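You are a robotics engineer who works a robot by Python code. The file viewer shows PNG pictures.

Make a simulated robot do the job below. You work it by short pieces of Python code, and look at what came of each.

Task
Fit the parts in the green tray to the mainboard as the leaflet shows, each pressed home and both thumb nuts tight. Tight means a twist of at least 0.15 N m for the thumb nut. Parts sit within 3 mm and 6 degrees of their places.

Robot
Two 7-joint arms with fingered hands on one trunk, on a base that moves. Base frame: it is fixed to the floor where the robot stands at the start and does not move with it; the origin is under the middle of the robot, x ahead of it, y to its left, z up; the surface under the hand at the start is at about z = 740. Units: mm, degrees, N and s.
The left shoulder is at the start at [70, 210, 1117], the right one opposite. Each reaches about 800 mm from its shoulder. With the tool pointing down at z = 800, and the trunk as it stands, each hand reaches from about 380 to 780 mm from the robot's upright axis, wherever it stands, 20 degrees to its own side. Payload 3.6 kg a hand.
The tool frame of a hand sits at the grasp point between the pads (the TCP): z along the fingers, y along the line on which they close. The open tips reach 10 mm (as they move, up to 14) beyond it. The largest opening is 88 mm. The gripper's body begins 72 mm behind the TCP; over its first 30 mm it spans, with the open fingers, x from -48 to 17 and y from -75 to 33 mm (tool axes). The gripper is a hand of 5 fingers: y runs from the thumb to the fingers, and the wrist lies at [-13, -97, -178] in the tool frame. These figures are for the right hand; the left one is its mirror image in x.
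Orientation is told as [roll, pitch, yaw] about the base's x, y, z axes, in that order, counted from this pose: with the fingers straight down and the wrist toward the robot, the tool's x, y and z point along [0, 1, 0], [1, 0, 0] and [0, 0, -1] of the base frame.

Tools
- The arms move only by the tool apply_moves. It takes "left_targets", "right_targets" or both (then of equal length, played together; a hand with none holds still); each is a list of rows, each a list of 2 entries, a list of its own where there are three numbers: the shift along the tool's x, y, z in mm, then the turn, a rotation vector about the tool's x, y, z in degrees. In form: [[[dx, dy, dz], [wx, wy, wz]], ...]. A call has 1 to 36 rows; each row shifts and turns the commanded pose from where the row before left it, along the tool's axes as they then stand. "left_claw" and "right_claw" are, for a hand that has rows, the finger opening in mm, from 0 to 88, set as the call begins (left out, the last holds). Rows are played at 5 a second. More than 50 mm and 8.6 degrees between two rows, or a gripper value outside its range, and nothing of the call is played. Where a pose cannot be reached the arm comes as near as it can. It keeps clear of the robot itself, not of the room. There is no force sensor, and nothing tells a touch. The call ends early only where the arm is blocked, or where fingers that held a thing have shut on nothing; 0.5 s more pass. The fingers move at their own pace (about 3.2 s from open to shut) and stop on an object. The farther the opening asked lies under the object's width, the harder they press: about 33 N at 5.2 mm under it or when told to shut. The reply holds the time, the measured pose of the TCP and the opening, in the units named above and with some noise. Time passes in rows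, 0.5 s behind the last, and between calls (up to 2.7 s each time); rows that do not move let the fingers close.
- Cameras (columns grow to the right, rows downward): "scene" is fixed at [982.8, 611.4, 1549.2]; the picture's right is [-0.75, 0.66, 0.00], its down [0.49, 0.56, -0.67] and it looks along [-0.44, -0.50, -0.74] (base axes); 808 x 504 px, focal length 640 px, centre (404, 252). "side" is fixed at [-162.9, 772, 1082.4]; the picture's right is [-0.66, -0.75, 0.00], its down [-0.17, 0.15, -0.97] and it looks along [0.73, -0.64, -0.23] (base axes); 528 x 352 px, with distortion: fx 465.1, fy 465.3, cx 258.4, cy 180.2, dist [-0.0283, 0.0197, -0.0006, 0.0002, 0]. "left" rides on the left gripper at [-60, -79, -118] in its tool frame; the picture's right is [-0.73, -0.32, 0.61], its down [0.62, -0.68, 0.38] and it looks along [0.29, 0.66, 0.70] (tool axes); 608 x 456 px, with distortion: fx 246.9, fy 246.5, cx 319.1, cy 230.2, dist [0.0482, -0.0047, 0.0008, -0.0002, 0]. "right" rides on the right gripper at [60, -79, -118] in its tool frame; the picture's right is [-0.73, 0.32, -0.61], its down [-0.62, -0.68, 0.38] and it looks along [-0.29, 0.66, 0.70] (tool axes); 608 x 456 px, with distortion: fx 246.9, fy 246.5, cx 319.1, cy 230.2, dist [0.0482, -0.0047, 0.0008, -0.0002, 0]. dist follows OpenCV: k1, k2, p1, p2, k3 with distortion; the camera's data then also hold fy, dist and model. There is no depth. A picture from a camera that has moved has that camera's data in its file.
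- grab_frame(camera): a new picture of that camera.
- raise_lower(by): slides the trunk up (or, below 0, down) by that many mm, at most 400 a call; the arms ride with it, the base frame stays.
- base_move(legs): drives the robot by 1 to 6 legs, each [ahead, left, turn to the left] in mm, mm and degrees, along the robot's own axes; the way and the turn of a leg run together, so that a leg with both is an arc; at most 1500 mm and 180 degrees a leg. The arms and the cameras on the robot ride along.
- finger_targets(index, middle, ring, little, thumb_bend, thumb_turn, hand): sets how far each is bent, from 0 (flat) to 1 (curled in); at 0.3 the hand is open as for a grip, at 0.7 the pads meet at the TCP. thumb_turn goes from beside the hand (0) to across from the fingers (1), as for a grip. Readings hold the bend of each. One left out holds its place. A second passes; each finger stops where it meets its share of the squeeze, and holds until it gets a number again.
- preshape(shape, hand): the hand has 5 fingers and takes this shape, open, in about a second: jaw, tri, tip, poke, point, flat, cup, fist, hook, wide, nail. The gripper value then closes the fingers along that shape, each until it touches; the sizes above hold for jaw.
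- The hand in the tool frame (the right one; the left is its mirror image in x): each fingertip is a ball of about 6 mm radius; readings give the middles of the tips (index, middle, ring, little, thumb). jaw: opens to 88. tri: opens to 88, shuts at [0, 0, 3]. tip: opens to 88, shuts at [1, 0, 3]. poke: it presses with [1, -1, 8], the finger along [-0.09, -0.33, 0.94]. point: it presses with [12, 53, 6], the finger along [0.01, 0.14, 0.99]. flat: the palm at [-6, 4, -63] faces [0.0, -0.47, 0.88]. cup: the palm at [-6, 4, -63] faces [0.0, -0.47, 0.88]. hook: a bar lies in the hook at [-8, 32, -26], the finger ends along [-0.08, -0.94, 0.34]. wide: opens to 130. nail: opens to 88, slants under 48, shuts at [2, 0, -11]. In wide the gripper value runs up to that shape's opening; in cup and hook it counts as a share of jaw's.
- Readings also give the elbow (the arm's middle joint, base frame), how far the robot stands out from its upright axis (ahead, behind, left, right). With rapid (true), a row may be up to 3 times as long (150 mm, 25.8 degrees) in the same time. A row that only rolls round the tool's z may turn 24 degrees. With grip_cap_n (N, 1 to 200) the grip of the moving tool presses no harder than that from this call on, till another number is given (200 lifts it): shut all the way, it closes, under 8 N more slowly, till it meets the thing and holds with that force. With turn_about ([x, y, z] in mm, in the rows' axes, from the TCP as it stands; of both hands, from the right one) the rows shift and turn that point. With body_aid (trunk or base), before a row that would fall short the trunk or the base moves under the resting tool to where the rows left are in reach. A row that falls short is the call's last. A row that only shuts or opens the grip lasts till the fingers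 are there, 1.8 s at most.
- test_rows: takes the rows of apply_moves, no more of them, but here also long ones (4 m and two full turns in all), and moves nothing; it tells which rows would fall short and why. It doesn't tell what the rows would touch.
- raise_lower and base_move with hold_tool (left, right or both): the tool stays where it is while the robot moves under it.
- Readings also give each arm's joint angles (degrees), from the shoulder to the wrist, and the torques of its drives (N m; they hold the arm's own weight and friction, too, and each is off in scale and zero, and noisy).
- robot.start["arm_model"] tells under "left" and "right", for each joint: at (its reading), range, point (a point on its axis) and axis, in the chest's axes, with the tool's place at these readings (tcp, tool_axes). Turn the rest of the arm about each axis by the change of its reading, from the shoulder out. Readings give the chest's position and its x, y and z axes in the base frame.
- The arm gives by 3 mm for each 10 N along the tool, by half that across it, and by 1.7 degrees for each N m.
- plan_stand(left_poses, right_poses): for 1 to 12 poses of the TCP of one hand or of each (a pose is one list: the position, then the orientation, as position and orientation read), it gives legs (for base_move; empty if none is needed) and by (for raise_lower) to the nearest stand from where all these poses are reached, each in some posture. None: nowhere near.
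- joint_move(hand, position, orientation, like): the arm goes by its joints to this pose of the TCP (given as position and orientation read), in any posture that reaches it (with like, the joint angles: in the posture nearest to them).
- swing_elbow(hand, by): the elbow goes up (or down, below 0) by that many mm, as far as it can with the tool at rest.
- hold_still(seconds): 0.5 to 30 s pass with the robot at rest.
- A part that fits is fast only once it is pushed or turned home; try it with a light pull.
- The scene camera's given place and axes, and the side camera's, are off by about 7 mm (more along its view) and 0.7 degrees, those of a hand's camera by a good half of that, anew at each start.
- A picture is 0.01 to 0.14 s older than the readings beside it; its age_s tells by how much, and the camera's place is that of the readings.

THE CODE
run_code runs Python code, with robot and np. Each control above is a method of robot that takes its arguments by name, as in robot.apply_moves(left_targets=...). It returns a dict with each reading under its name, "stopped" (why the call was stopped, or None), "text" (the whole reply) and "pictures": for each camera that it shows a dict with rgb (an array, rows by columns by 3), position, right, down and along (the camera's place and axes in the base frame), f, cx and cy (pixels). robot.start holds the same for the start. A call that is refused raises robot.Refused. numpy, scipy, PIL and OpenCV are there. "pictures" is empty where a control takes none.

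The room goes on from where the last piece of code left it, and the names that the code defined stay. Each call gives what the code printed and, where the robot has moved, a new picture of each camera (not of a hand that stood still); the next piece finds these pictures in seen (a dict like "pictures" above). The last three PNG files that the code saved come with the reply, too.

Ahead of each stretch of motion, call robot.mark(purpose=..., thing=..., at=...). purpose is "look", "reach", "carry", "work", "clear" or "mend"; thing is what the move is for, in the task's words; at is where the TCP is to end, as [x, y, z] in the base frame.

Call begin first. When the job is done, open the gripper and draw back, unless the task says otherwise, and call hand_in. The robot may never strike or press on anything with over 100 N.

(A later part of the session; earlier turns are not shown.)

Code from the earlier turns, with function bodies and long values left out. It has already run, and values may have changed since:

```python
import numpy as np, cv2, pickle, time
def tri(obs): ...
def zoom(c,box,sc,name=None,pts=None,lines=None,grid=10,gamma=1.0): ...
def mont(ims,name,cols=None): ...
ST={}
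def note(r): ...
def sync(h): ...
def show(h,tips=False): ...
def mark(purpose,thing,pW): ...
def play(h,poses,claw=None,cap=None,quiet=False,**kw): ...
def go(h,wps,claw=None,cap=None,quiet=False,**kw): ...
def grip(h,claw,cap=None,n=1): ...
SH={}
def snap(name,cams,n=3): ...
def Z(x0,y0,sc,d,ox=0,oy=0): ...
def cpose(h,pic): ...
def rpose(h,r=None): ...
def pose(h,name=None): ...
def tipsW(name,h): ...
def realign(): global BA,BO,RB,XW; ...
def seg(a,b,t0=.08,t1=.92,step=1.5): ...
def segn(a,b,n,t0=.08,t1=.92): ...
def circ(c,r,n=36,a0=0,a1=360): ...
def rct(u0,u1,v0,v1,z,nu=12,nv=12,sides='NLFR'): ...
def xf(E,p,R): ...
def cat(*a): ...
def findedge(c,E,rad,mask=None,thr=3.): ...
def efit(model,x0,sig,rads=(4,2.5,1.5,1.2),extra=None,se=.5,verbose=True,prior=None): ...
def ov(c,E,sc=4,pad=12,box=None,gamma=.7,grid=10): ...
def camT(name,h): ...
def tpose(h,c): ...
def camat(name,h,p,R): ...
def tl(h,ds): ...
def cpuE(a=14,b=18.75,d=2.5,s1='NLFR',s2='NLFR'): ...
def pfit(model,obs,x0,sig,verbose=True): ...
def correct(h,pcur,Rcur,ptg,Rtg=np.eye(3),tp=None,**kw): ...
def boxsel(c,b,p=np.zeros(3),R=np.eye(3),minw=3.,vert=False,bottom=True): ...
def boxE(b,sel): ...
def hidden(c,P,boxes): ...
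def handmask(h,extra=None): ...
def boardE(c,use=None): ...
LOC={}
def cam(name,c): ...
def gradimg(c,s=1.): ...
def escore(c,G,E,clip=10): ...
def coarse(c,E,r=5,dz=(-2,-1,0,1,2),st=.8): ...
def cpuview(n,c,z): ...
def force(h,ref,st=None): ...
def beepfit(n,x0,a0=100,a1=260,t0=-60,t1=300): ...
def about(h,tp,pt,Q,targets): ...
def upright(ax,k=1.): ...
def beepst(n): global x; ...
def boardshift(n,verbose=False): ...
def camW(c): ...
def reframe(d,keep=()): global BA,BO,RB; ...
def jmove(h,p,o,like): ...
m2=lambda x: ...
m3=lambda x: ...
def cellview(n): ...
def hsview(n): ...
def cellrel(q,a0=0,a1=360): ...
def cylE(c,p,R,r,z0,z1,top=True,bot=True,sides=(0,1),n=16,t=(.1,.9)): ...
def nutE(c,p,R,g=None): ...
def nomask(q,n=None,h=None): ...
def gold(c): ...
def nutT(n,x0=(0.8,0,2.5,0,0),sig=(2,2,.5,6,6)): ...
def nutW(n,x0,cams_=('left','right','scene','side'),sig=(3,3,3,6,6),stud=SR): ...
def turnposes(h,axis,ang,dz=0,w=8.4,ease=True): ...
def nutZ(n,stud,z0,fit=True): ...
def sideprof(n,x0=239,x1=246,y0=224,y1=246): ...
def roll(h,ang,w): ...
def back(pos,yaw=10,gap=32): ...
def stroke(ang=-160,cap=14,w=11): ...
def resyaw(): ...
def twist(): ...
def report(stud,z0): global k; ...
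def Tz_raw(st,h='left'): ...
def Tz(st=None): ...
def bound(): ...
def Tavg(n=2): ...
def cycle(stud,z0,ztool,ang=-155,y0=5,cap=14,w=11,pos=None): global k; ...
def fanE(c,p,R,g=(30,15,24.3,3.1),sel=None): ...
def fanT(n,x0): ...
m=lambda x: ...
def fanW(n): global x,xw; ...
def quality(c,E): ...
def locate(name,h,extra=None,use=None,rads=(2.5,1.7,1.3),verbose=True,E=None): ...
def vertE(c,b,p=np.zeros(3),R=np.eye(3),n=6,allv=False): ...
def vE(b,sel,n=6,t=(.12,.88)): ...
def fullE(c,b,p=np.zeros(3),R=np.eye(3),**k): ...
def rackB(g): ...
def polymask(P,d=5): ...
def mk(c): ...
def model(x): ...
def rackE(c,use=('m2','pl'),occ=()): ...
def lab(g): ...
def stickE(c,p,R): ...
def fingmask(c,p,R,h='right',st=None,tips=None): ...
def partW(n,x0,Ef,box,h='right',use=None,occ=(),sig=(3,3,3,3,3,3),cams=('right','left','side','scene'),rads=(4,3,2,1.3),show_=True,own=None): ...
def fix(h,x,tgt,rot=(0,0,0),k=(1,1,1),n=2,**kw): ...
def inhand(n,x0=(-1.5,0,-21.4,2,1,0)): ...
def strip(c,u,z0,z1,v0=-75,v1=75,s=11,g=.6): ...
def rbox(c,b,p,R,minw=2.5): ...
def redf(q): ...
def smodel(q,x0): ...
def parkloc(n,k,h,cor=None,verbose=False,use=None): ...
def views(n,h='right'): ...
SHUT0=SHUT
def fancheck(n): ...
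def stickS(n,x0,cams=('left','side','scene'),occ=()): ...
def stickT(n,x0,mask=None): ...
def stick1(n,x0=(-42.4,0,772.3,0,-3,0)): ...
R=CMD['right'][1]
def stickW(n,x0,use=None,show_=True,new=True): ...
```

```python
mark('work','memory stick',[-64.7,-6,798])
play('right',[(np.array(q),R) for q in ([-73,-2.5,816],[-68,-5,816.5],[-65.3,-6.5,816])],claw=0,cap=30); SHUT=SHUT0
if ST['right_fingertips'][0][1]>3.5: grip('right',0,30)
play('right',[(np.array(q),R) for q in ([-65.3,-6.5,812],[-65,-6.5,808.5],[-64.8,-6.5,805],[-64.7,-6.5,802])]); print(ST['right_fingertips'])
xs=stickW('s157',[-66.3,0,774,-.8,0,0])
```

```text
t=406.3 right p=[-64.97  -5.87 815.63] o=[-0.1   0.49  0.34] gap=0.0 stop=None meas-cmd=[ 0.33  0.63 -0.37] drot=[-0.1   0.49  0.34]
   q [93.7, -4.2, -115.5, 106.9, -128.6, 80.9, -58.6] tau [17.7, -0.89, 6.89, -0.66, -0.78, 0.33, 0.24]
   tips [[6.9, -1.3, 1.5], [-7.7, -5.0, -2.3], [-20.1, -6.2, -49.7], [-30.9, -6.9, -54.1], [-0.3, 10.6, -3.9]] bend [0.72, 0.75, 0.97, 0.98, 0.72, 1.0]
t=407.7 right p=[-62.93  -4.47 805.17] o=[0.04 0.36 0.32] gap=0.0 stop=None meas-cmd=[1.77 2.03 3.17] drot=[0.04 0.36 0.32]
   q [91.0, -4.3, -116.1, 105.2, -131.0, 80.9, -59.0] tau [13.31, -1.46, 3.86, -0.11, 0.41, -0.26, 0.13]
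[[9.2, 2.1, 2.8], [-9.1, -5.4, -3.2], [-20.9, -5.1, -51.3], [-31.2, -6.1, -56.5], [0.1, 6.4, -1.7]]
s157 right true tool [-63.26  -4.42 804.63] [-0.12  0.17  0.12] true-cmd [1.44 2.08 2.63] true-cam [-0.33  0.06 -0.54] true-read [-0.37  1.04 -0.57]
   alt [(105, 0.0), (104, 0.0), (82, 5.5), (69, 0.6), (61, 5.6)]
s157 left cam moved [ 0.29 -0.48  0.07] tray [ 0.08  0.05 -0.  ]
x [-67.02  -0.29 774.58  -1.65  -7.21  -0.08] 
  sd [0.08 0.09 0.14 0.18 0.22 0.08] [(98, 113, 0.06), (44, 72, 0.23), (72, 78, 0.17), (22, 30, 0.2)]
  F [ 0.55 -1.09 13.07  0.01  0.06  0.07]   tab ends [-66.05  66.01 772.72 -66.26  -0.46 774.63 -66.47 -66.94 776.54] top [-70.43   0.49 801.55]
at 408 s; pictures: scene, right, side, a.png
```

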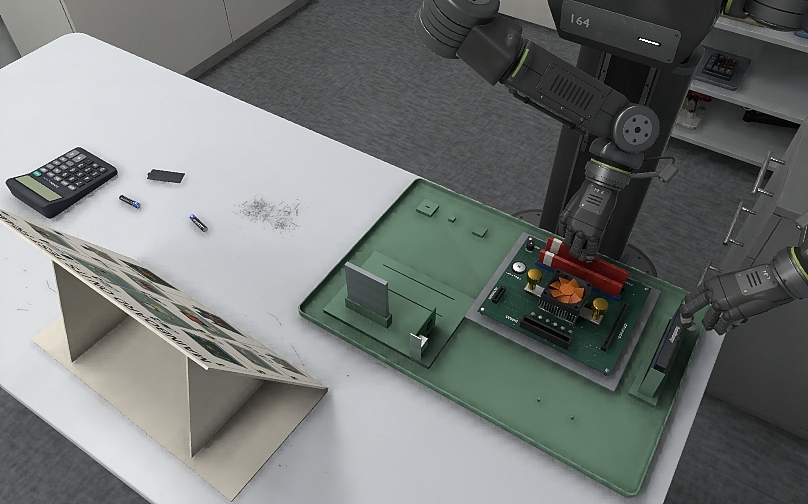

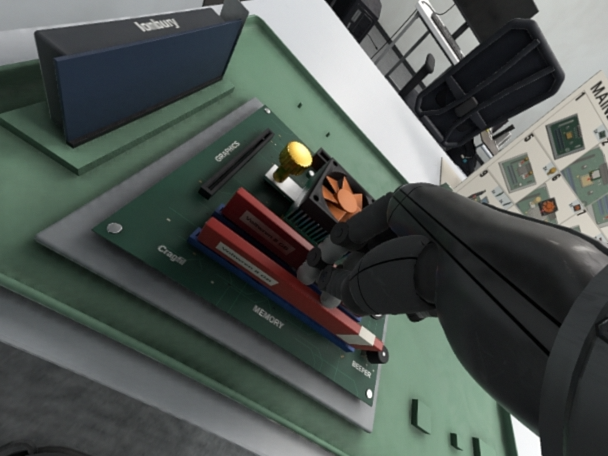

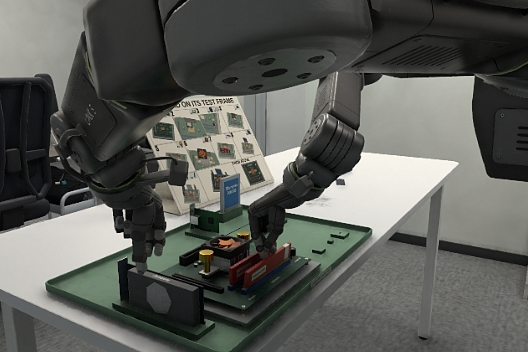

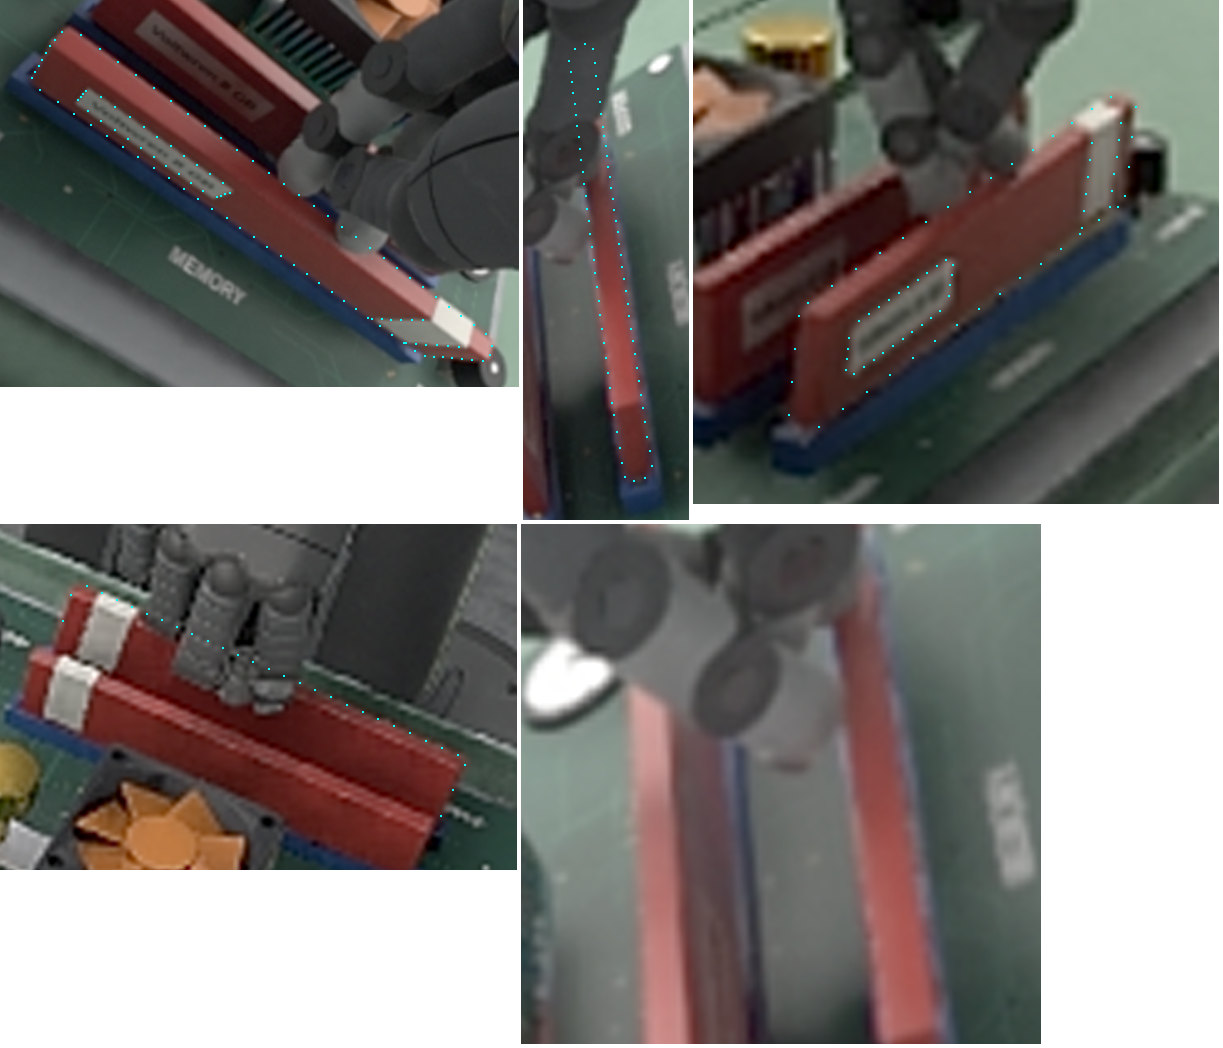

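```python
mark('mend','memory stick',[-41,-4.5,818])
play('right',[(np.array(q),R) for q in ([-63.5,-6.5,805],[-61.5,-6.5,809],[-58,-6,816],[-52,-5,821])],claw=30,quiet=True)
note(robot.finger_targets(index=.05,middle=.05,thumb_bend=.53,thumb_turn=1.,hand='right')); show('right',True)
go('right',[([-40,-4.5,816],None)],n=2); ref=dict(ST)
snap('s158',['right','left','scene','side'])
mont([zoom(SH['s158']['left'],(330,0,480,180),4,grid=0,gamma=.6),zoom(SH['s158']['side'],(190,190,310,300),6,grid=0,gamma=.6)],'a.png',2)
```

```text
t=410.5 right p=[-51.42  -5.14 818.96] o=[-0.12  0.41  0.37] gap=87.3 stop=None meas-cmd=[ 0.58 -0.14 -2.04] drot=[-0.12  0.41  0.38]
   q [92.3, -3.0, -113.8, 104.9, -129.3, 80.9, -62.0] tau [18.52, -0.68, 7.19, -0.97, -0.72, 0.31, 0.19]
   tips [[8.4, 76.0, -15.6], [-8.3, 78.7, -8.3], [-21.2, -5.8, -47.0], [-31.5, -6.2, -52.9], [-1.1, -24.9, 2.4]] bend [0.06, 0.1, 0.95, 0.97, 0.6, 1.0]
t=411.5 right p=[-40.51  -2.56 815.02] o=[-0.13  0.53  0.43] gap=87.9 stop=None meas-cmd=[-0.51  1.94 -0.98] drot=[-0.14  0.53  0.43]
   q [89.1, -2.2, -112.6, 102.0, -131.6, 81.0, -65.2] tau [18.26, -0.78, 7.41, -0.46, -0.96, 0.27, 0.23]
at 411 s; pictures: scene, right, side, a.png
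```

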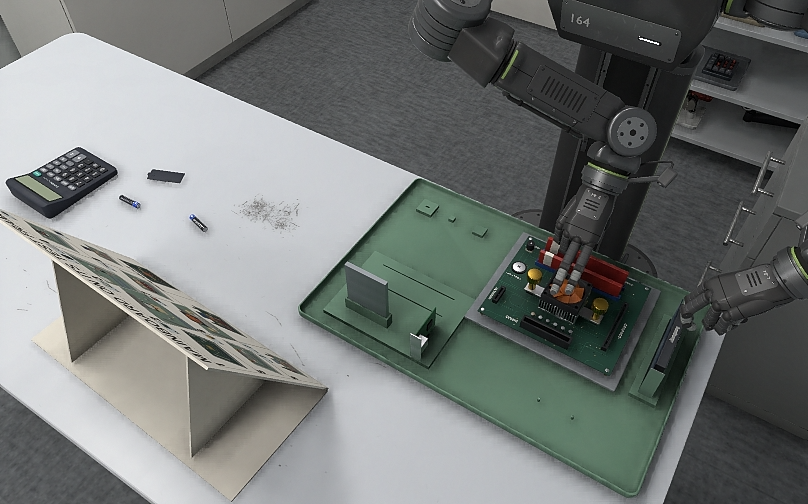

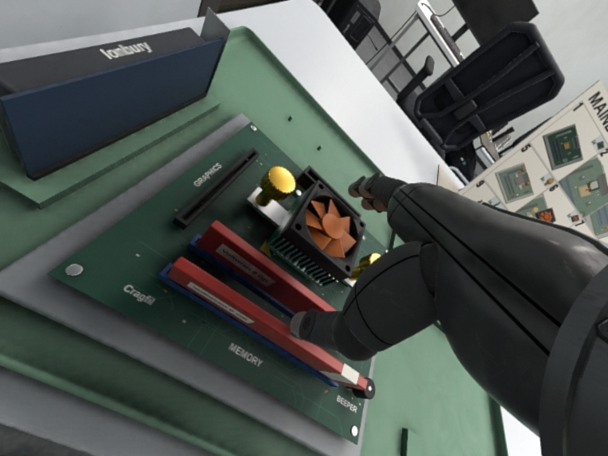

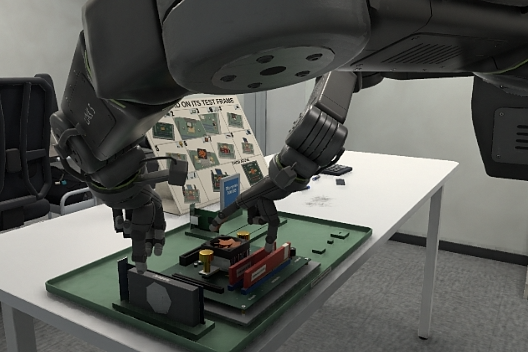

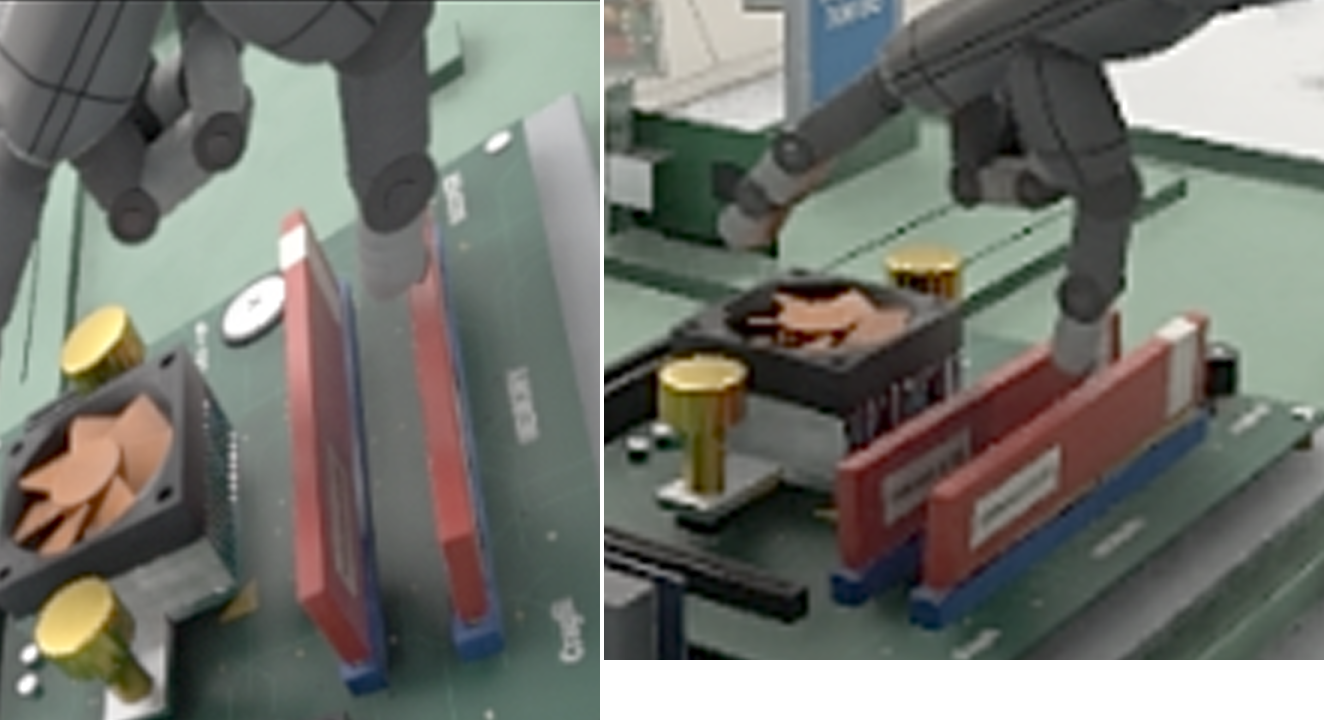

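```python
THUMB=polymask([[(346,185),(365,172),(400,178),(608,220),(608,456),(540,456),(432,325),(365,363),(335,355),(290,338),(288,315),(310,305),(340,308),(358,278),(392,245),(385,215),(360,210)]],7)
SHUT=THUMB
xs=stickW('s158',[-66.8,-.3,774.6,-1.6,-5,0],new=False); print(ST['right_fingertips'])
p,R_=tpose('right',LOC['s158','right']); print('thumb',p+R_@np.array(ST['right_fingertips'][4]))
print(tri([(LOC['s158','right'],(303,324)),(cam('s158','left'),(330+390/4-.5,268/4-.5)),(cam('s158','side'),(190+(1078-604)/6-.5,190+352/6-.5))]))
```

```text
s158 right true tool [-40.16  -2.59 814.52] [-0.21  0.33  0.14] true-cmd [-0.16  1.91 -1.48] true-cam [ 0.36 -0.03 -0.5 ] true-read [0.2  1.85 0.32]
   alt [(120, 0.0), (119, 0.0), (119, 0.0), (96, 3.4), (81, 3.3)]
s158 left cam moved [ 0.35 -0.39 -0.12] tray [ 0.02 -0.03  0.01]
x [-66.88  -0.3  774.56  -1.72  -5.37  -0.02] 
  sd [0.07 0.1  0.15 0.19 0.21 0.07] [(63, 72, 0.14), (46, 72, 0.33), (76, 78, 0.14), (18, 30, 0.16)]
  F [-0. -0. -0. -0. -0. -0.]   tab ends [-66.21  65.99 772.6  -66.32  -0.48 774.59 -66.43 -66.95 776.58] top [-69.42   0.52 801.63]
[[8.9, 76.0, -15.6], [-9.3, 84.8, -11.8], [-21.2, -5.8, -47.0], [-31.5, -6.2, -52.9], [-1.1, -24.9, 2.4]]
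thumb [-65.07  -3.76 812.27]
(array([-65.2 ,  -4.03, 811.75]), array([-0.01,  0.21,  0.  ,  0.07, -0.53, -0.22]))
at 411 s; pictures: a.png
```

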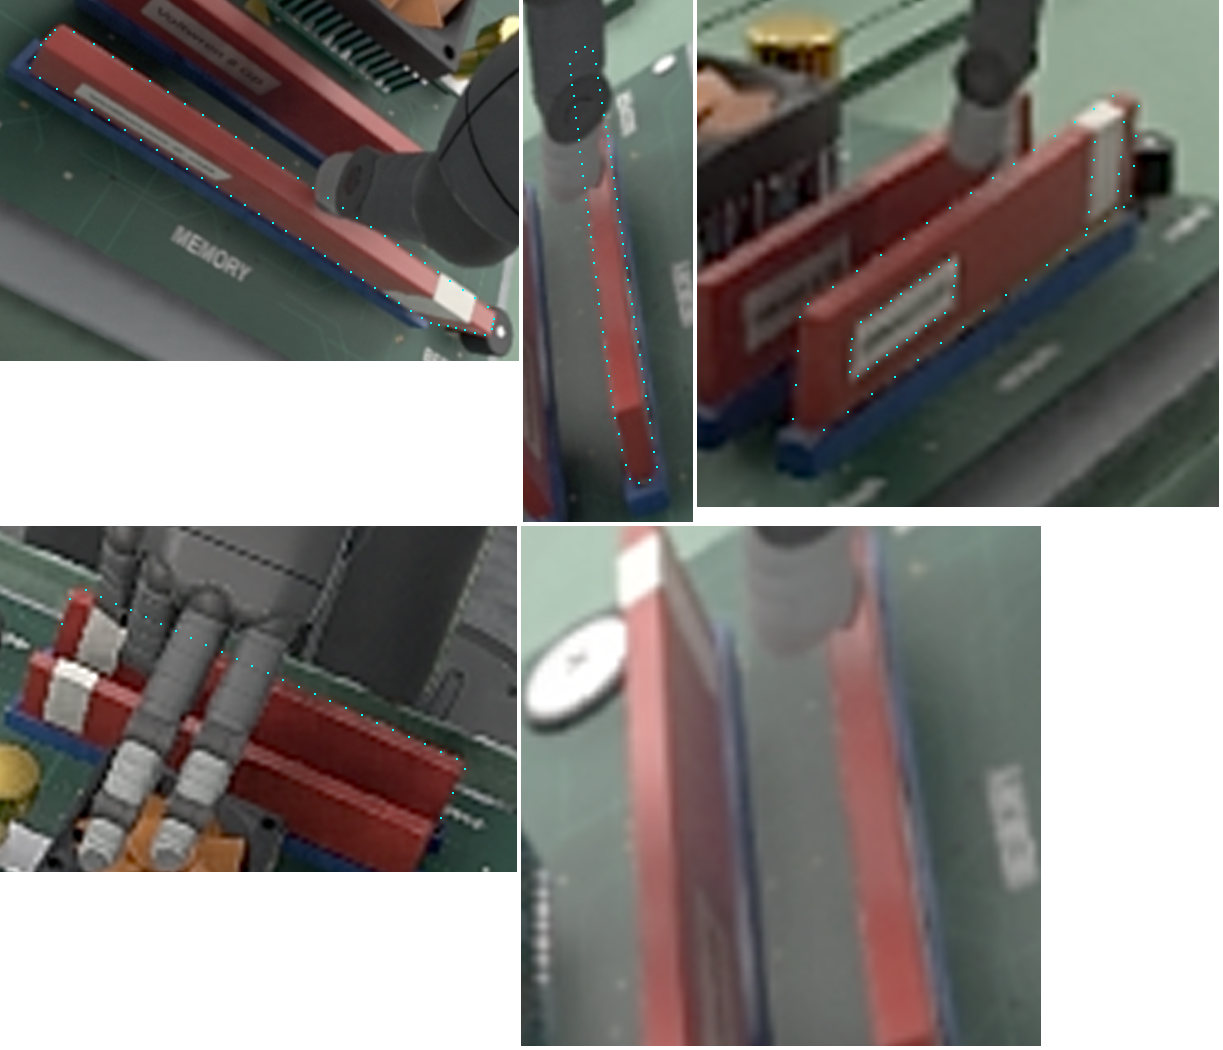

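```python
mark('work','memory stick',[-42,-5,803])
play('right',[(np.array(q),R) for q in ([-44.8,-5,814],[-44.8,-5,810],[-42.6,-5,807.5],[-42,-5,805],[-42,-5,803])]); print(ST['right_fingertips'])
xs=stickW('s159',[-66.4,-.2,773.8,-1,0,0])
```

```text
t=413.0 right p=[-41.9   -5.1  806.64] o=[-0.04  0.81  0.27] gap=83.4 stop=None meas-cmd=[ 0.1  -0.1   3.64] drot=[-0.04  0.81  0.27]
   q [88.4, -2.2, -113.1, 101.5, -132.0, 80.3, -65.2] tau [10.87, -2.07, 1.31, -0.7, 0.17, -0.57, 0.26]
[[8.9, 76.0, -15.6], [-9.3, 84.8, -11.8], [-21.2, -5.8, -47.0], [-31.5, -6.2, -52.9], [2.3, -20.5, 2.6]]
s159 right true tool [-42.13  -3.68 808.57] [-0.09  0.66  0.15] true-cmd [-0.13  1.32  5.57] true-cam [-0.23  1.42  1.93] true-read [-1.21  1.95  0.67]
   alt [(122, 0.0), (122, 0.0), (105, 3.7), (104, 3.4), (78, 4.6)]
s159 left cam moved [-0.54 -0.77 -0.01] tray [0.02 0.06 0.01]
x [-65.71  -0.1  774.4   -1.69   9.07   0.04] 
  sd [0.08 0.1  0.13 0.15 0.25 0.08] [(60, 75, 0.1), (44, 71, 0.22), (73, 78, 0.16), (20, 30, 0.2)]
  F [-2.38 -3.38 21.85  0.03  0.14  0.09]   tab ends [-66.86  66.19 772.52 -66.65  -0.28 774.47 -66.45 -66.75 776.42] top [-61.42   0.7  801.24]
at 413 s; pictures: scene, right, side, a.png
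```

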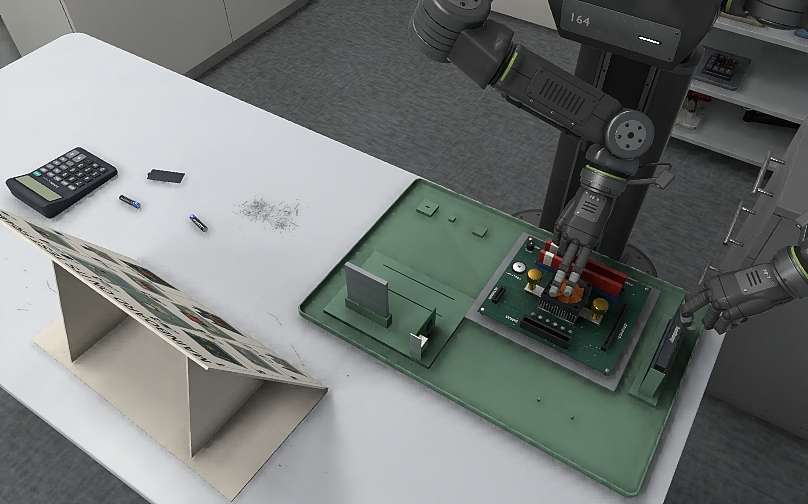

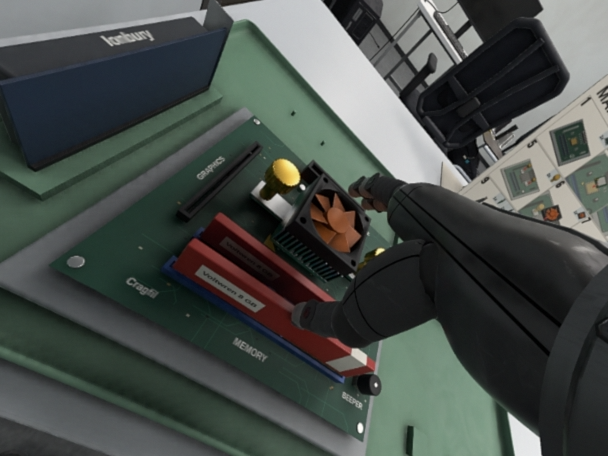

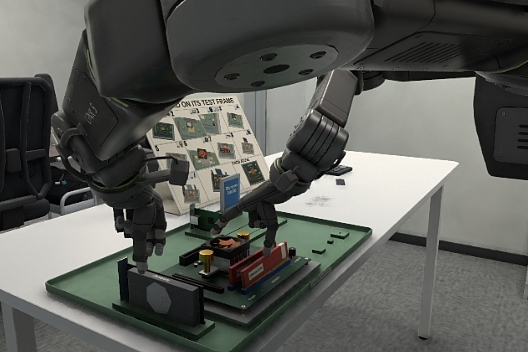

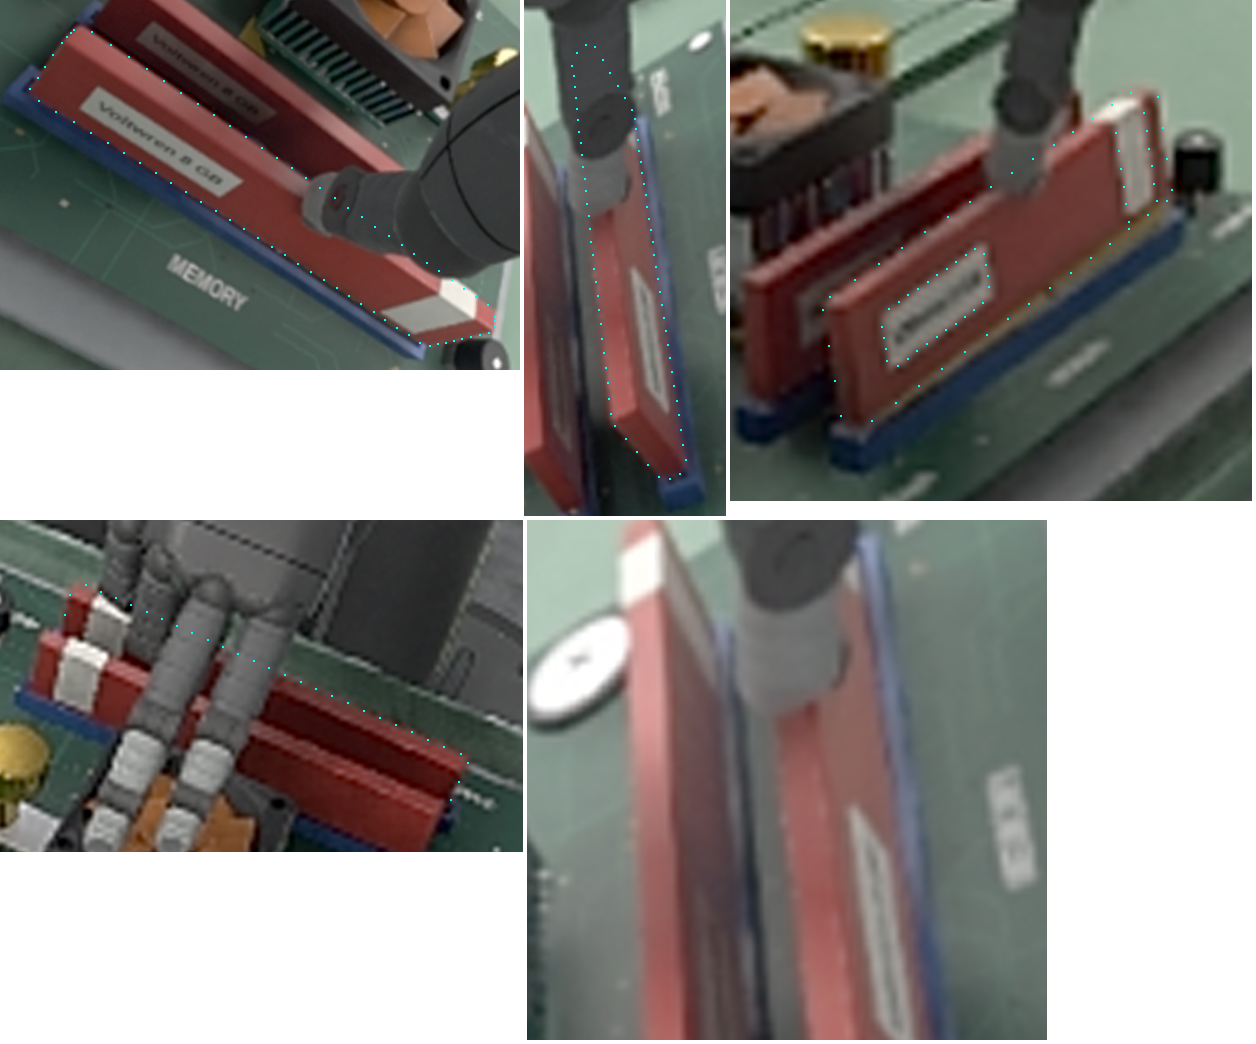

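```python
play('right',[(np.array(q),R) for q in ([-44.3,-6,803],[-45.3,-7,801.2],[-45.8,-7.5,799.5])]); print(ST['right_fingertips'])
xs=stickW('s160',[-66.4,-.2,773.5,-1,0,0])
```

```text
t=414.3 right p=[-48.36  -7.16 806.51] o=[0.12 1.   0.26] gap=78.0 stop=None meas-cmd=[-2.56  0.34  7.01] drot=[0.12 1.   0.26]
   q [88.1, -2.0, -113.4, 102.3, -132.3, 80.5, -64.4] tau [9.95, -0.18, -0.46, -2.35, 0.25, -0.44, 0.18]
[[8.9, 76.0, -15.6], [-9.3, 84.8, -11.8], [-21.2, -5.8, -47.0], [-31.5, -6.2, -52.9], [0.8, -15.1, 1.8]]
s160 right true tool [-47.21  -5.57 806.45] [0.14 0.86 0.08] true-cmd [-1.41  1.93  6.95] true-cam [ 1.15  1.59 -0.06] true-read [-1.    1.72  0.05]
   alt [(117, 0.0), (117, 0.0), (97, 3.8), (96, 4.0), (70, 4.9)]
s160 left cam moved [-0.78 -1.    0.58] tray [0.15 0.03 0.  ]
x [-65.73  -0.11 773.92  -1.25  10.06   0.03] 
  sd [0.09 0.12 0.17 0.22 0.27 0.1 ] [(44, 74, 0.1), (45, 71, 0.16), (72, 78, 0.16), (20, 30, 0.16)]
  F [-6.12 -2.83 28.07  0.03  0.07  0.04]   tab ends [-66.95  66.25 772.57 -66.78  -0.24 774.01 -66.61 -66.72 775.45] top [-60.98   0.48 800.69]
at 414 s; pictures: scene, right, side, a.png
```

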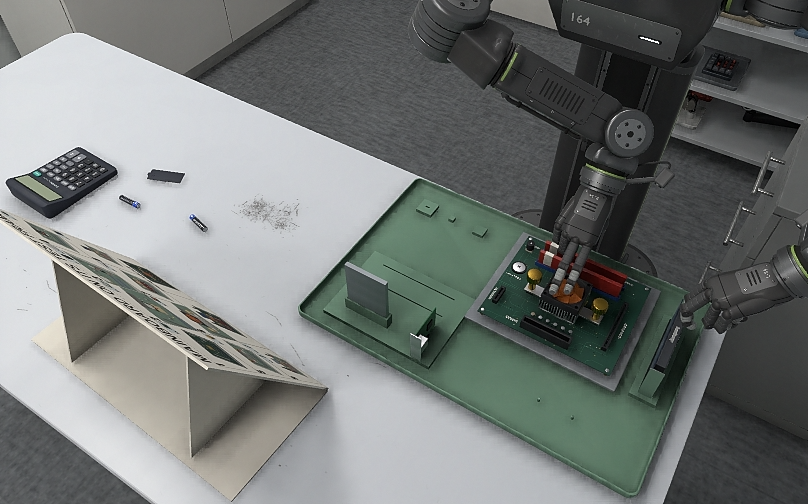

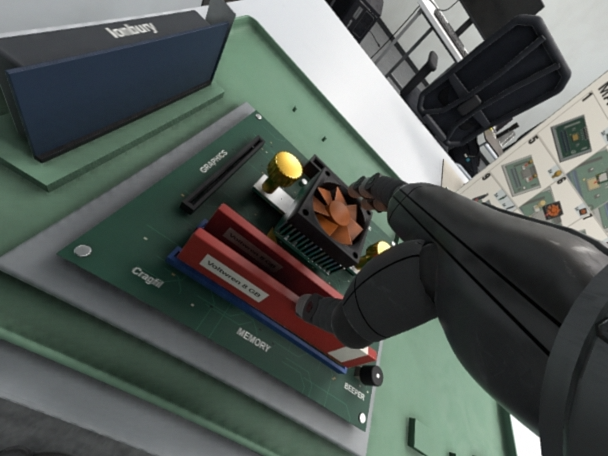

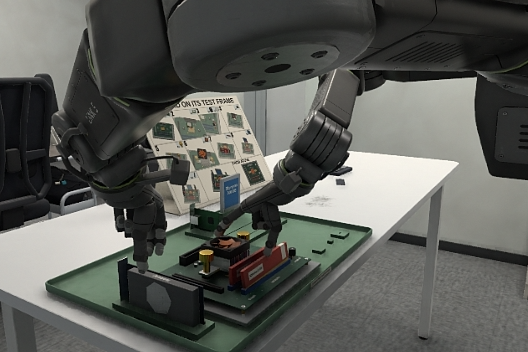

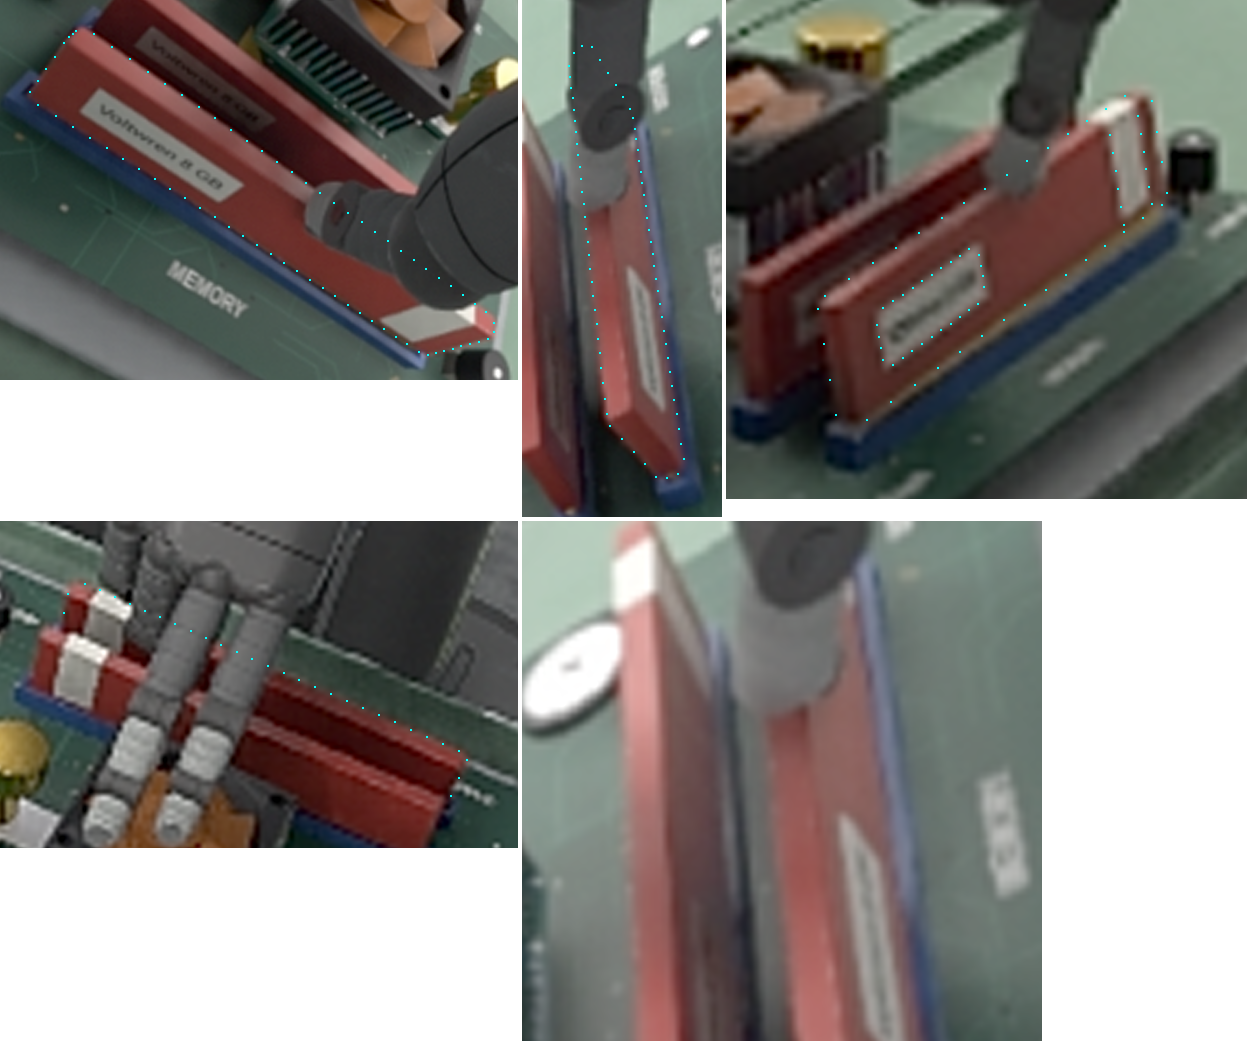

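```python
mark('mend','memory stick',[-25,-7,815])
play('right',[(np.array(q),R) for q in ([-45,-7,803],[-43,-6.5,806.5],[-41.8,-6.5,810],[-41.5,-6.5,816])],quiet=True)
note(robot.finger_targets(thumb_bend=.38,thumb_turn=1.,hand='right'))
go('right',[([-25,-7,815],None)],n=2); ref=dict(ST); print(ST['right_fingertips'])
THUMB=polymask([[(346,185),(365,172),(400,178),(608,220),(608,456),(540,456),(436,330),(370,380),(335,372),(276,362),(274,338),(305,325),(335,318),(355,280),(392,245),(385,215),(360,210)]],7); SHUT=THUMB
xs=stickW('s161',[-66.4,-.2,774,-1.2,0,0])
p,R_=tpose('right',LOC['s161','right']); print('thumb',p+R_@np.array(ST['right_fingertips'][4]))
```

```text
t=417.6 right p=[-25.41  -5.46 813.66] o=[-0.16  0.52  0.36] gap=104.4 stop=None meas-cmd=[-0.41  1.54 -1.34] drot=[-0.17  0.52  0.36]
   q [89.3, -1.4, -112.8, 100.0, -131.4, 79.0, -67.2] tau [19.32, -0.88, 7.56, -0.78, -0.91, 0.12, 0.22]
[[8.9, 76.0, -15.6], [-9.3, 84.8, -11.8], [-21.2, -5.8, -47.0], [-31.5, -6.2, -52.9], [-0.5, -42.0, 2.2]]
s161 right true tool [-25.61  -5.39 813.53] [-0.22  0.38  0.19] true-cmd [-0.61  1.61 -1.47] true-cam [-0.19  0.06 -0.14] true-read [-1.33  1.13  0.43]
   alt [(111, 0.0), (111, 0.0), (109, 0.3), (104, 0.2), (94, 3.1)]
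s161 left cam moved [ 0.42 -0.24 -0.33] tray [-0.03 -0.05  0.03]
x [-66.42  -0.21 773.92  -1.47  -0.57   0.  ] 
  sd [0.06 0.1  0.14 0.18 0.19 0.06] [(68, 75, 0.15), (46, 72, 0.19), (74, 78, 0.17), (16, 30, 0.15)]
  F [-0. -0. -0. -0. -0. -0.]   tab ends [-66.36  66.12 772.21 -66.36  -0.36 773.92 -66.36 -66.84 775.62] top [-66.69   0.49 801.11]
thumb [-67.62  -6.04 811.61]
at 418 s; pictures: scene, right, side, a.png
```

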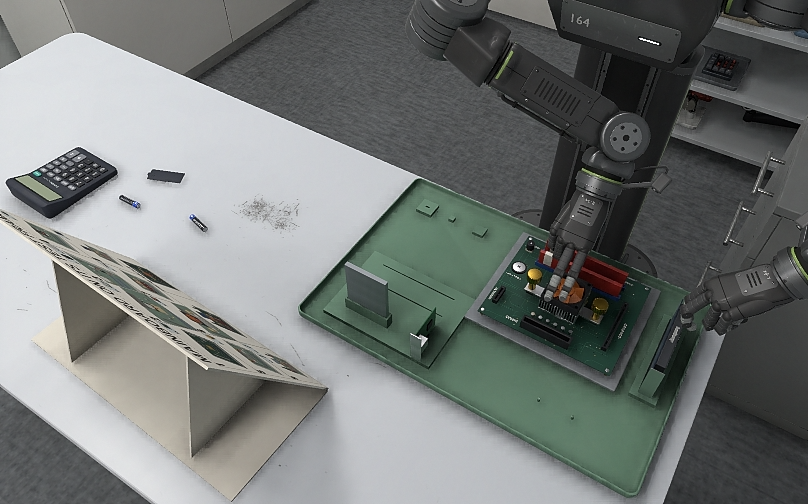

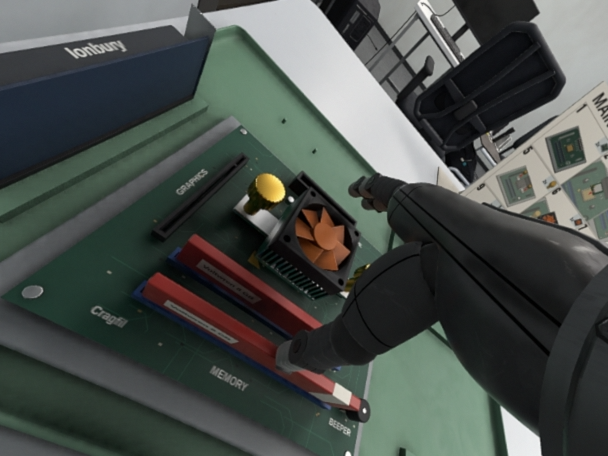

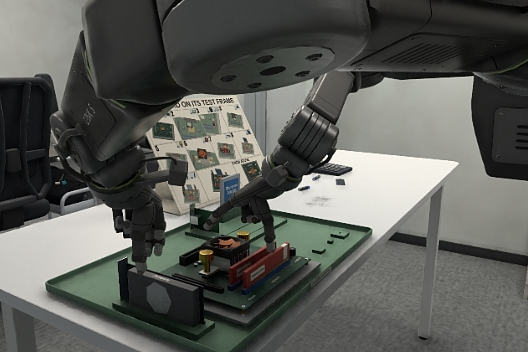

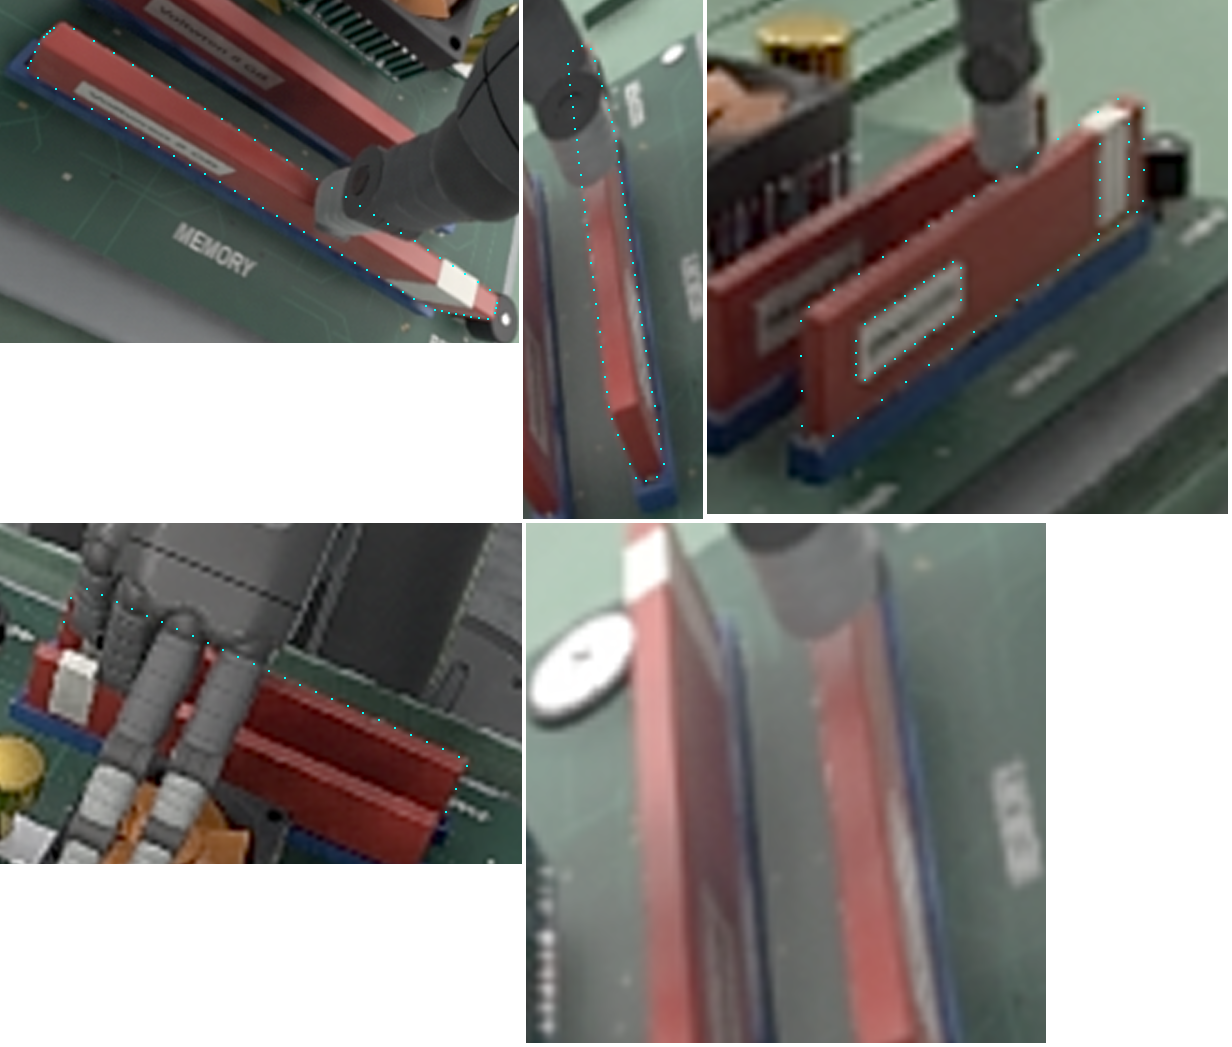

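```python
mark('work','memory stick',[-23.2,-8.5,801])
play('right',[(np.array(q),R) for q in ([-24,-8.5,812],[-23.8,-8.5,808],[-23.5,-8.5,804.5],[-23.2,-8.5,801])]); print(ST['right_fingertips'])
xs=stickW('s162',[-66.4,-.2,773.2,-.8,0,0])
```

```text
t=418.9 right p=[-22.12  -6.64 805.21] o=[0.1  1.31 0.27] gap=107.3 stop=None meas-cmd=[1.08 1.86 4.21] drot=[0.1  1.31 0.27]
   q [88.4, -1.3, -113.3, 98.5, -131.4, 77.5, -68.0] tau [11.33, -0.84, 1.03, -0.65, 0.4, 0.12, 0.05]
[[8.9, 76.0, -15.6], [-9.3, 84.8, -11.8], [-21.2, -5.8, -47.0], [-31.5, -6.2, -52.9], [-0.6, -44.4, 1.8]]
s162 right true tool [-23.13  -5.88 805.89] [0.04 1.21 0.11] true-cmd [0.07 2.62 4.89] true-cam [-1.01  0.76  0.67] true-read [-0.89  1.15  0.29]
   alt [(115, 0.0), (115, 0.0), (111, 2.4), (100, 2.9), (62, 4.1)]
s162 left cam moved [-0.19 -0.32 -0.04] tray [0.09 0.03 0.  ]
x [-66.72  -0.31 773.81  -1.57  -4.73  -0.1 ] 
  sd [0.06 0.1  0.14 0.18 0.18 0.06] [(68, 75, 0.18), (42, 71, 0.18), (74, 78, 0.16), (14, 30, 0.15)]
  F [-1.46  0.78 19.63  0.07  0.16  0.02]   tab ends [-66.04  66.   772.01 -66.22  -0.48 773.83 -66.41 -66.95 775.65] top [-68.96   0.43 800.9 ]
at 419 s; pictures: scene, right, side, a.png
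```

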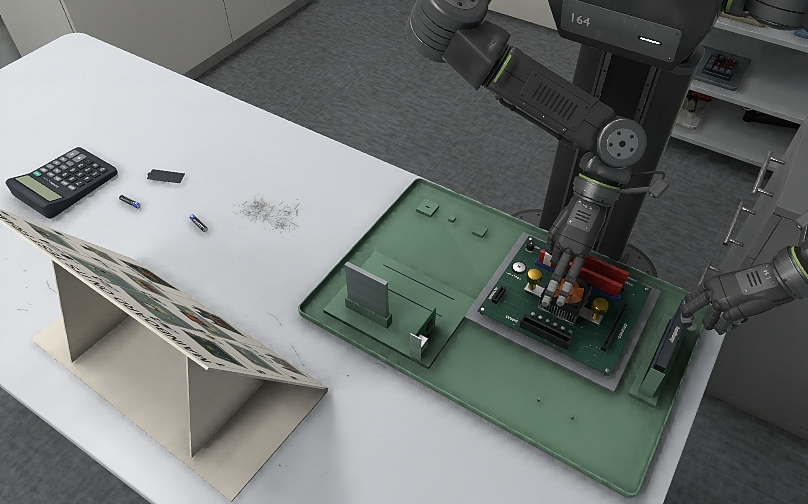

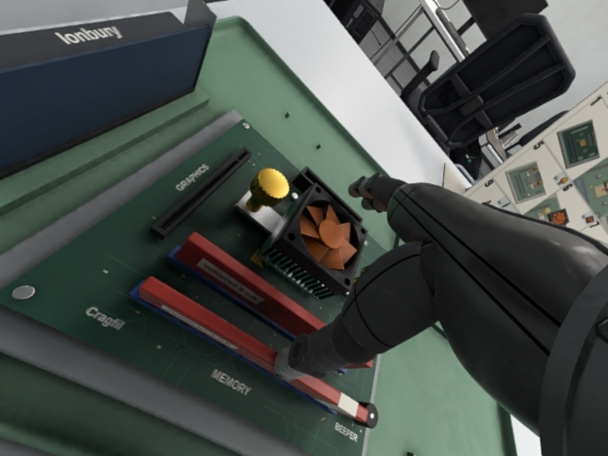

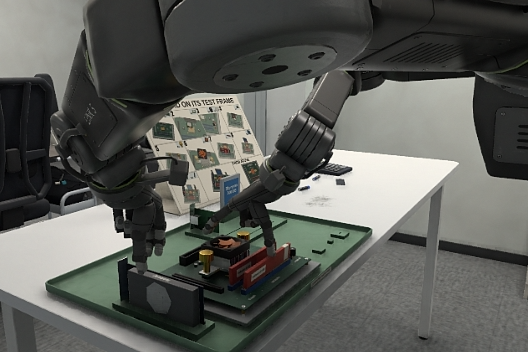

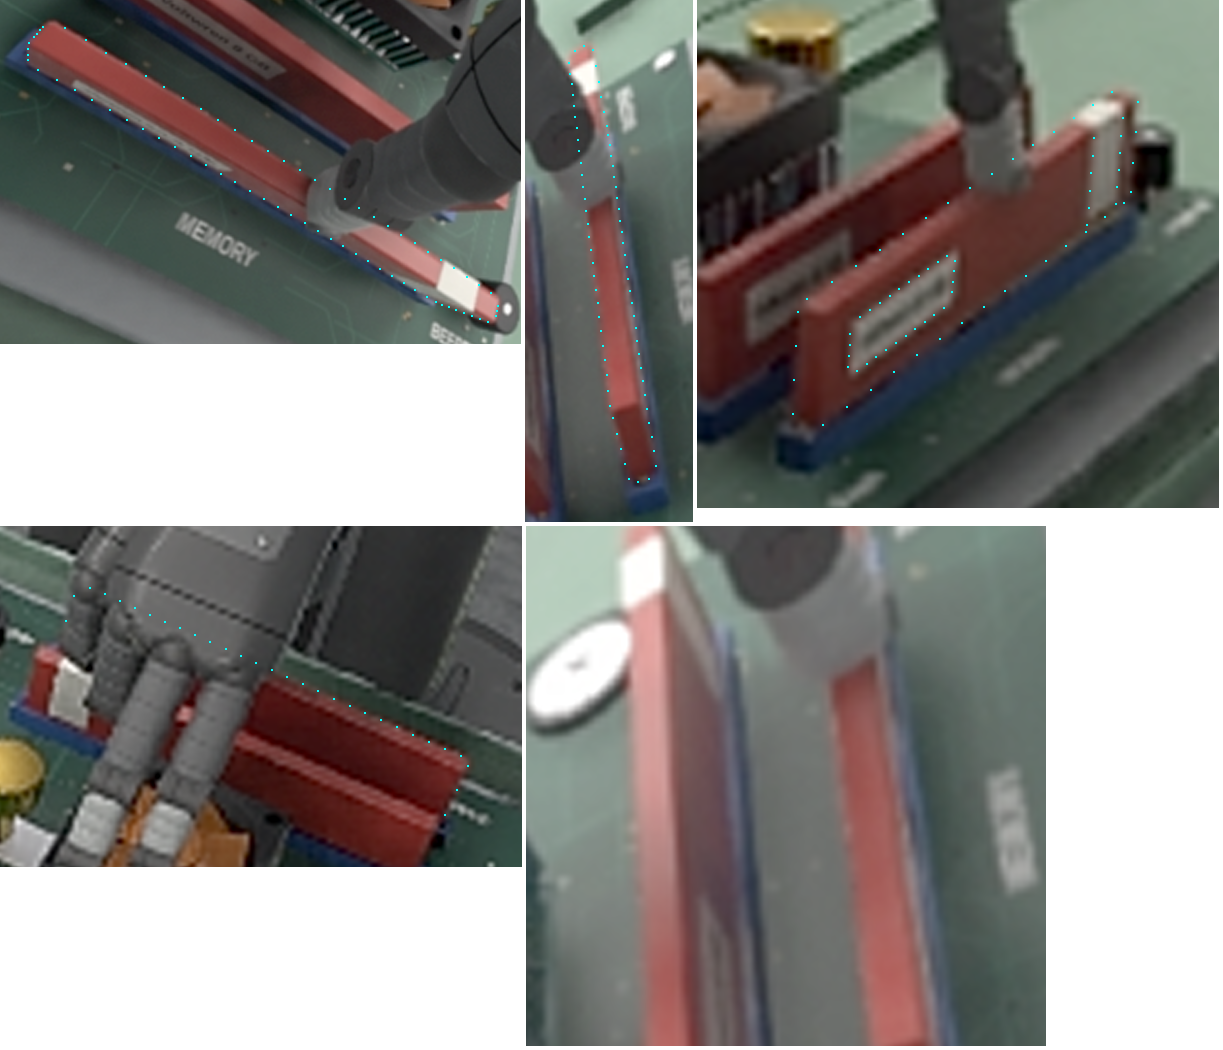

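```python
play('right',[(np.array(q),R) for q in ([-21.8,-8.5,799.5],[-20.9,-8.5,797],[-20.2,-8.5,794.5])]); print(ST['right_fingertips'])
xs=stickW('s163',[-66.4,-.2,773,-.6,0,0])
```

```text
t=420.2 right p=[-20.56  -7.11 804.48] o=[0.11 2.01 0.34] gap=102.7 stop=None meas-cmd=[-0.36  1.39  9.98] drot=[0.1  2.01 0.34]
   q [87.3, -0.7, -111.6, 97.6, -131.3, 77.8, -70.2] tau [4.25, -1.08, -3.4, 0.21, 1.34, -0.32, 0.06]
[[8.9, 76.0, -15.6], [-9.3, 84.8, -11.8], [-21.2, -5.8, -47.0], [-31.5, -6.2, -52.9], [-1.3, -38.4, 2.6]]
s163 right true tool [-20.43  -6.01 804.46] [0.09 1.94 0.2 ] true-cmd [-0.23  2.49  9.96] true-cam [ 0.13  1.1  -0.02] true-read [-1.87  0.55  1.06]
   alt [(110, 0.0), (109, 0.0), (109, 0.0), (108, 0.2), (92, 3.0)]
s163 left cam moved [-0.75 -0.48  0.3 ] tray [0.06 0.04 0.  ]
x [-65.79  -0.31 773.43  -0.98   8.9    0.01] 
  sd [0.06 0.09 0.14 0.17 0.19 0.06] [(66, 75, 0.15), (48, 71, 0.19), (74, 78, 0.17), (14, 30, 0.11)]
  F [-1.88 -1.09 35.29  0.04  0.27  0.07]   tab ends [-66.82  66.08 772.38 -66.72  -0.42 773.51 -66.62 -66.91 774.63] top [-61.59   0.15 800.3 ]
at 420 s; pictures: scene, right, side, a.png
```

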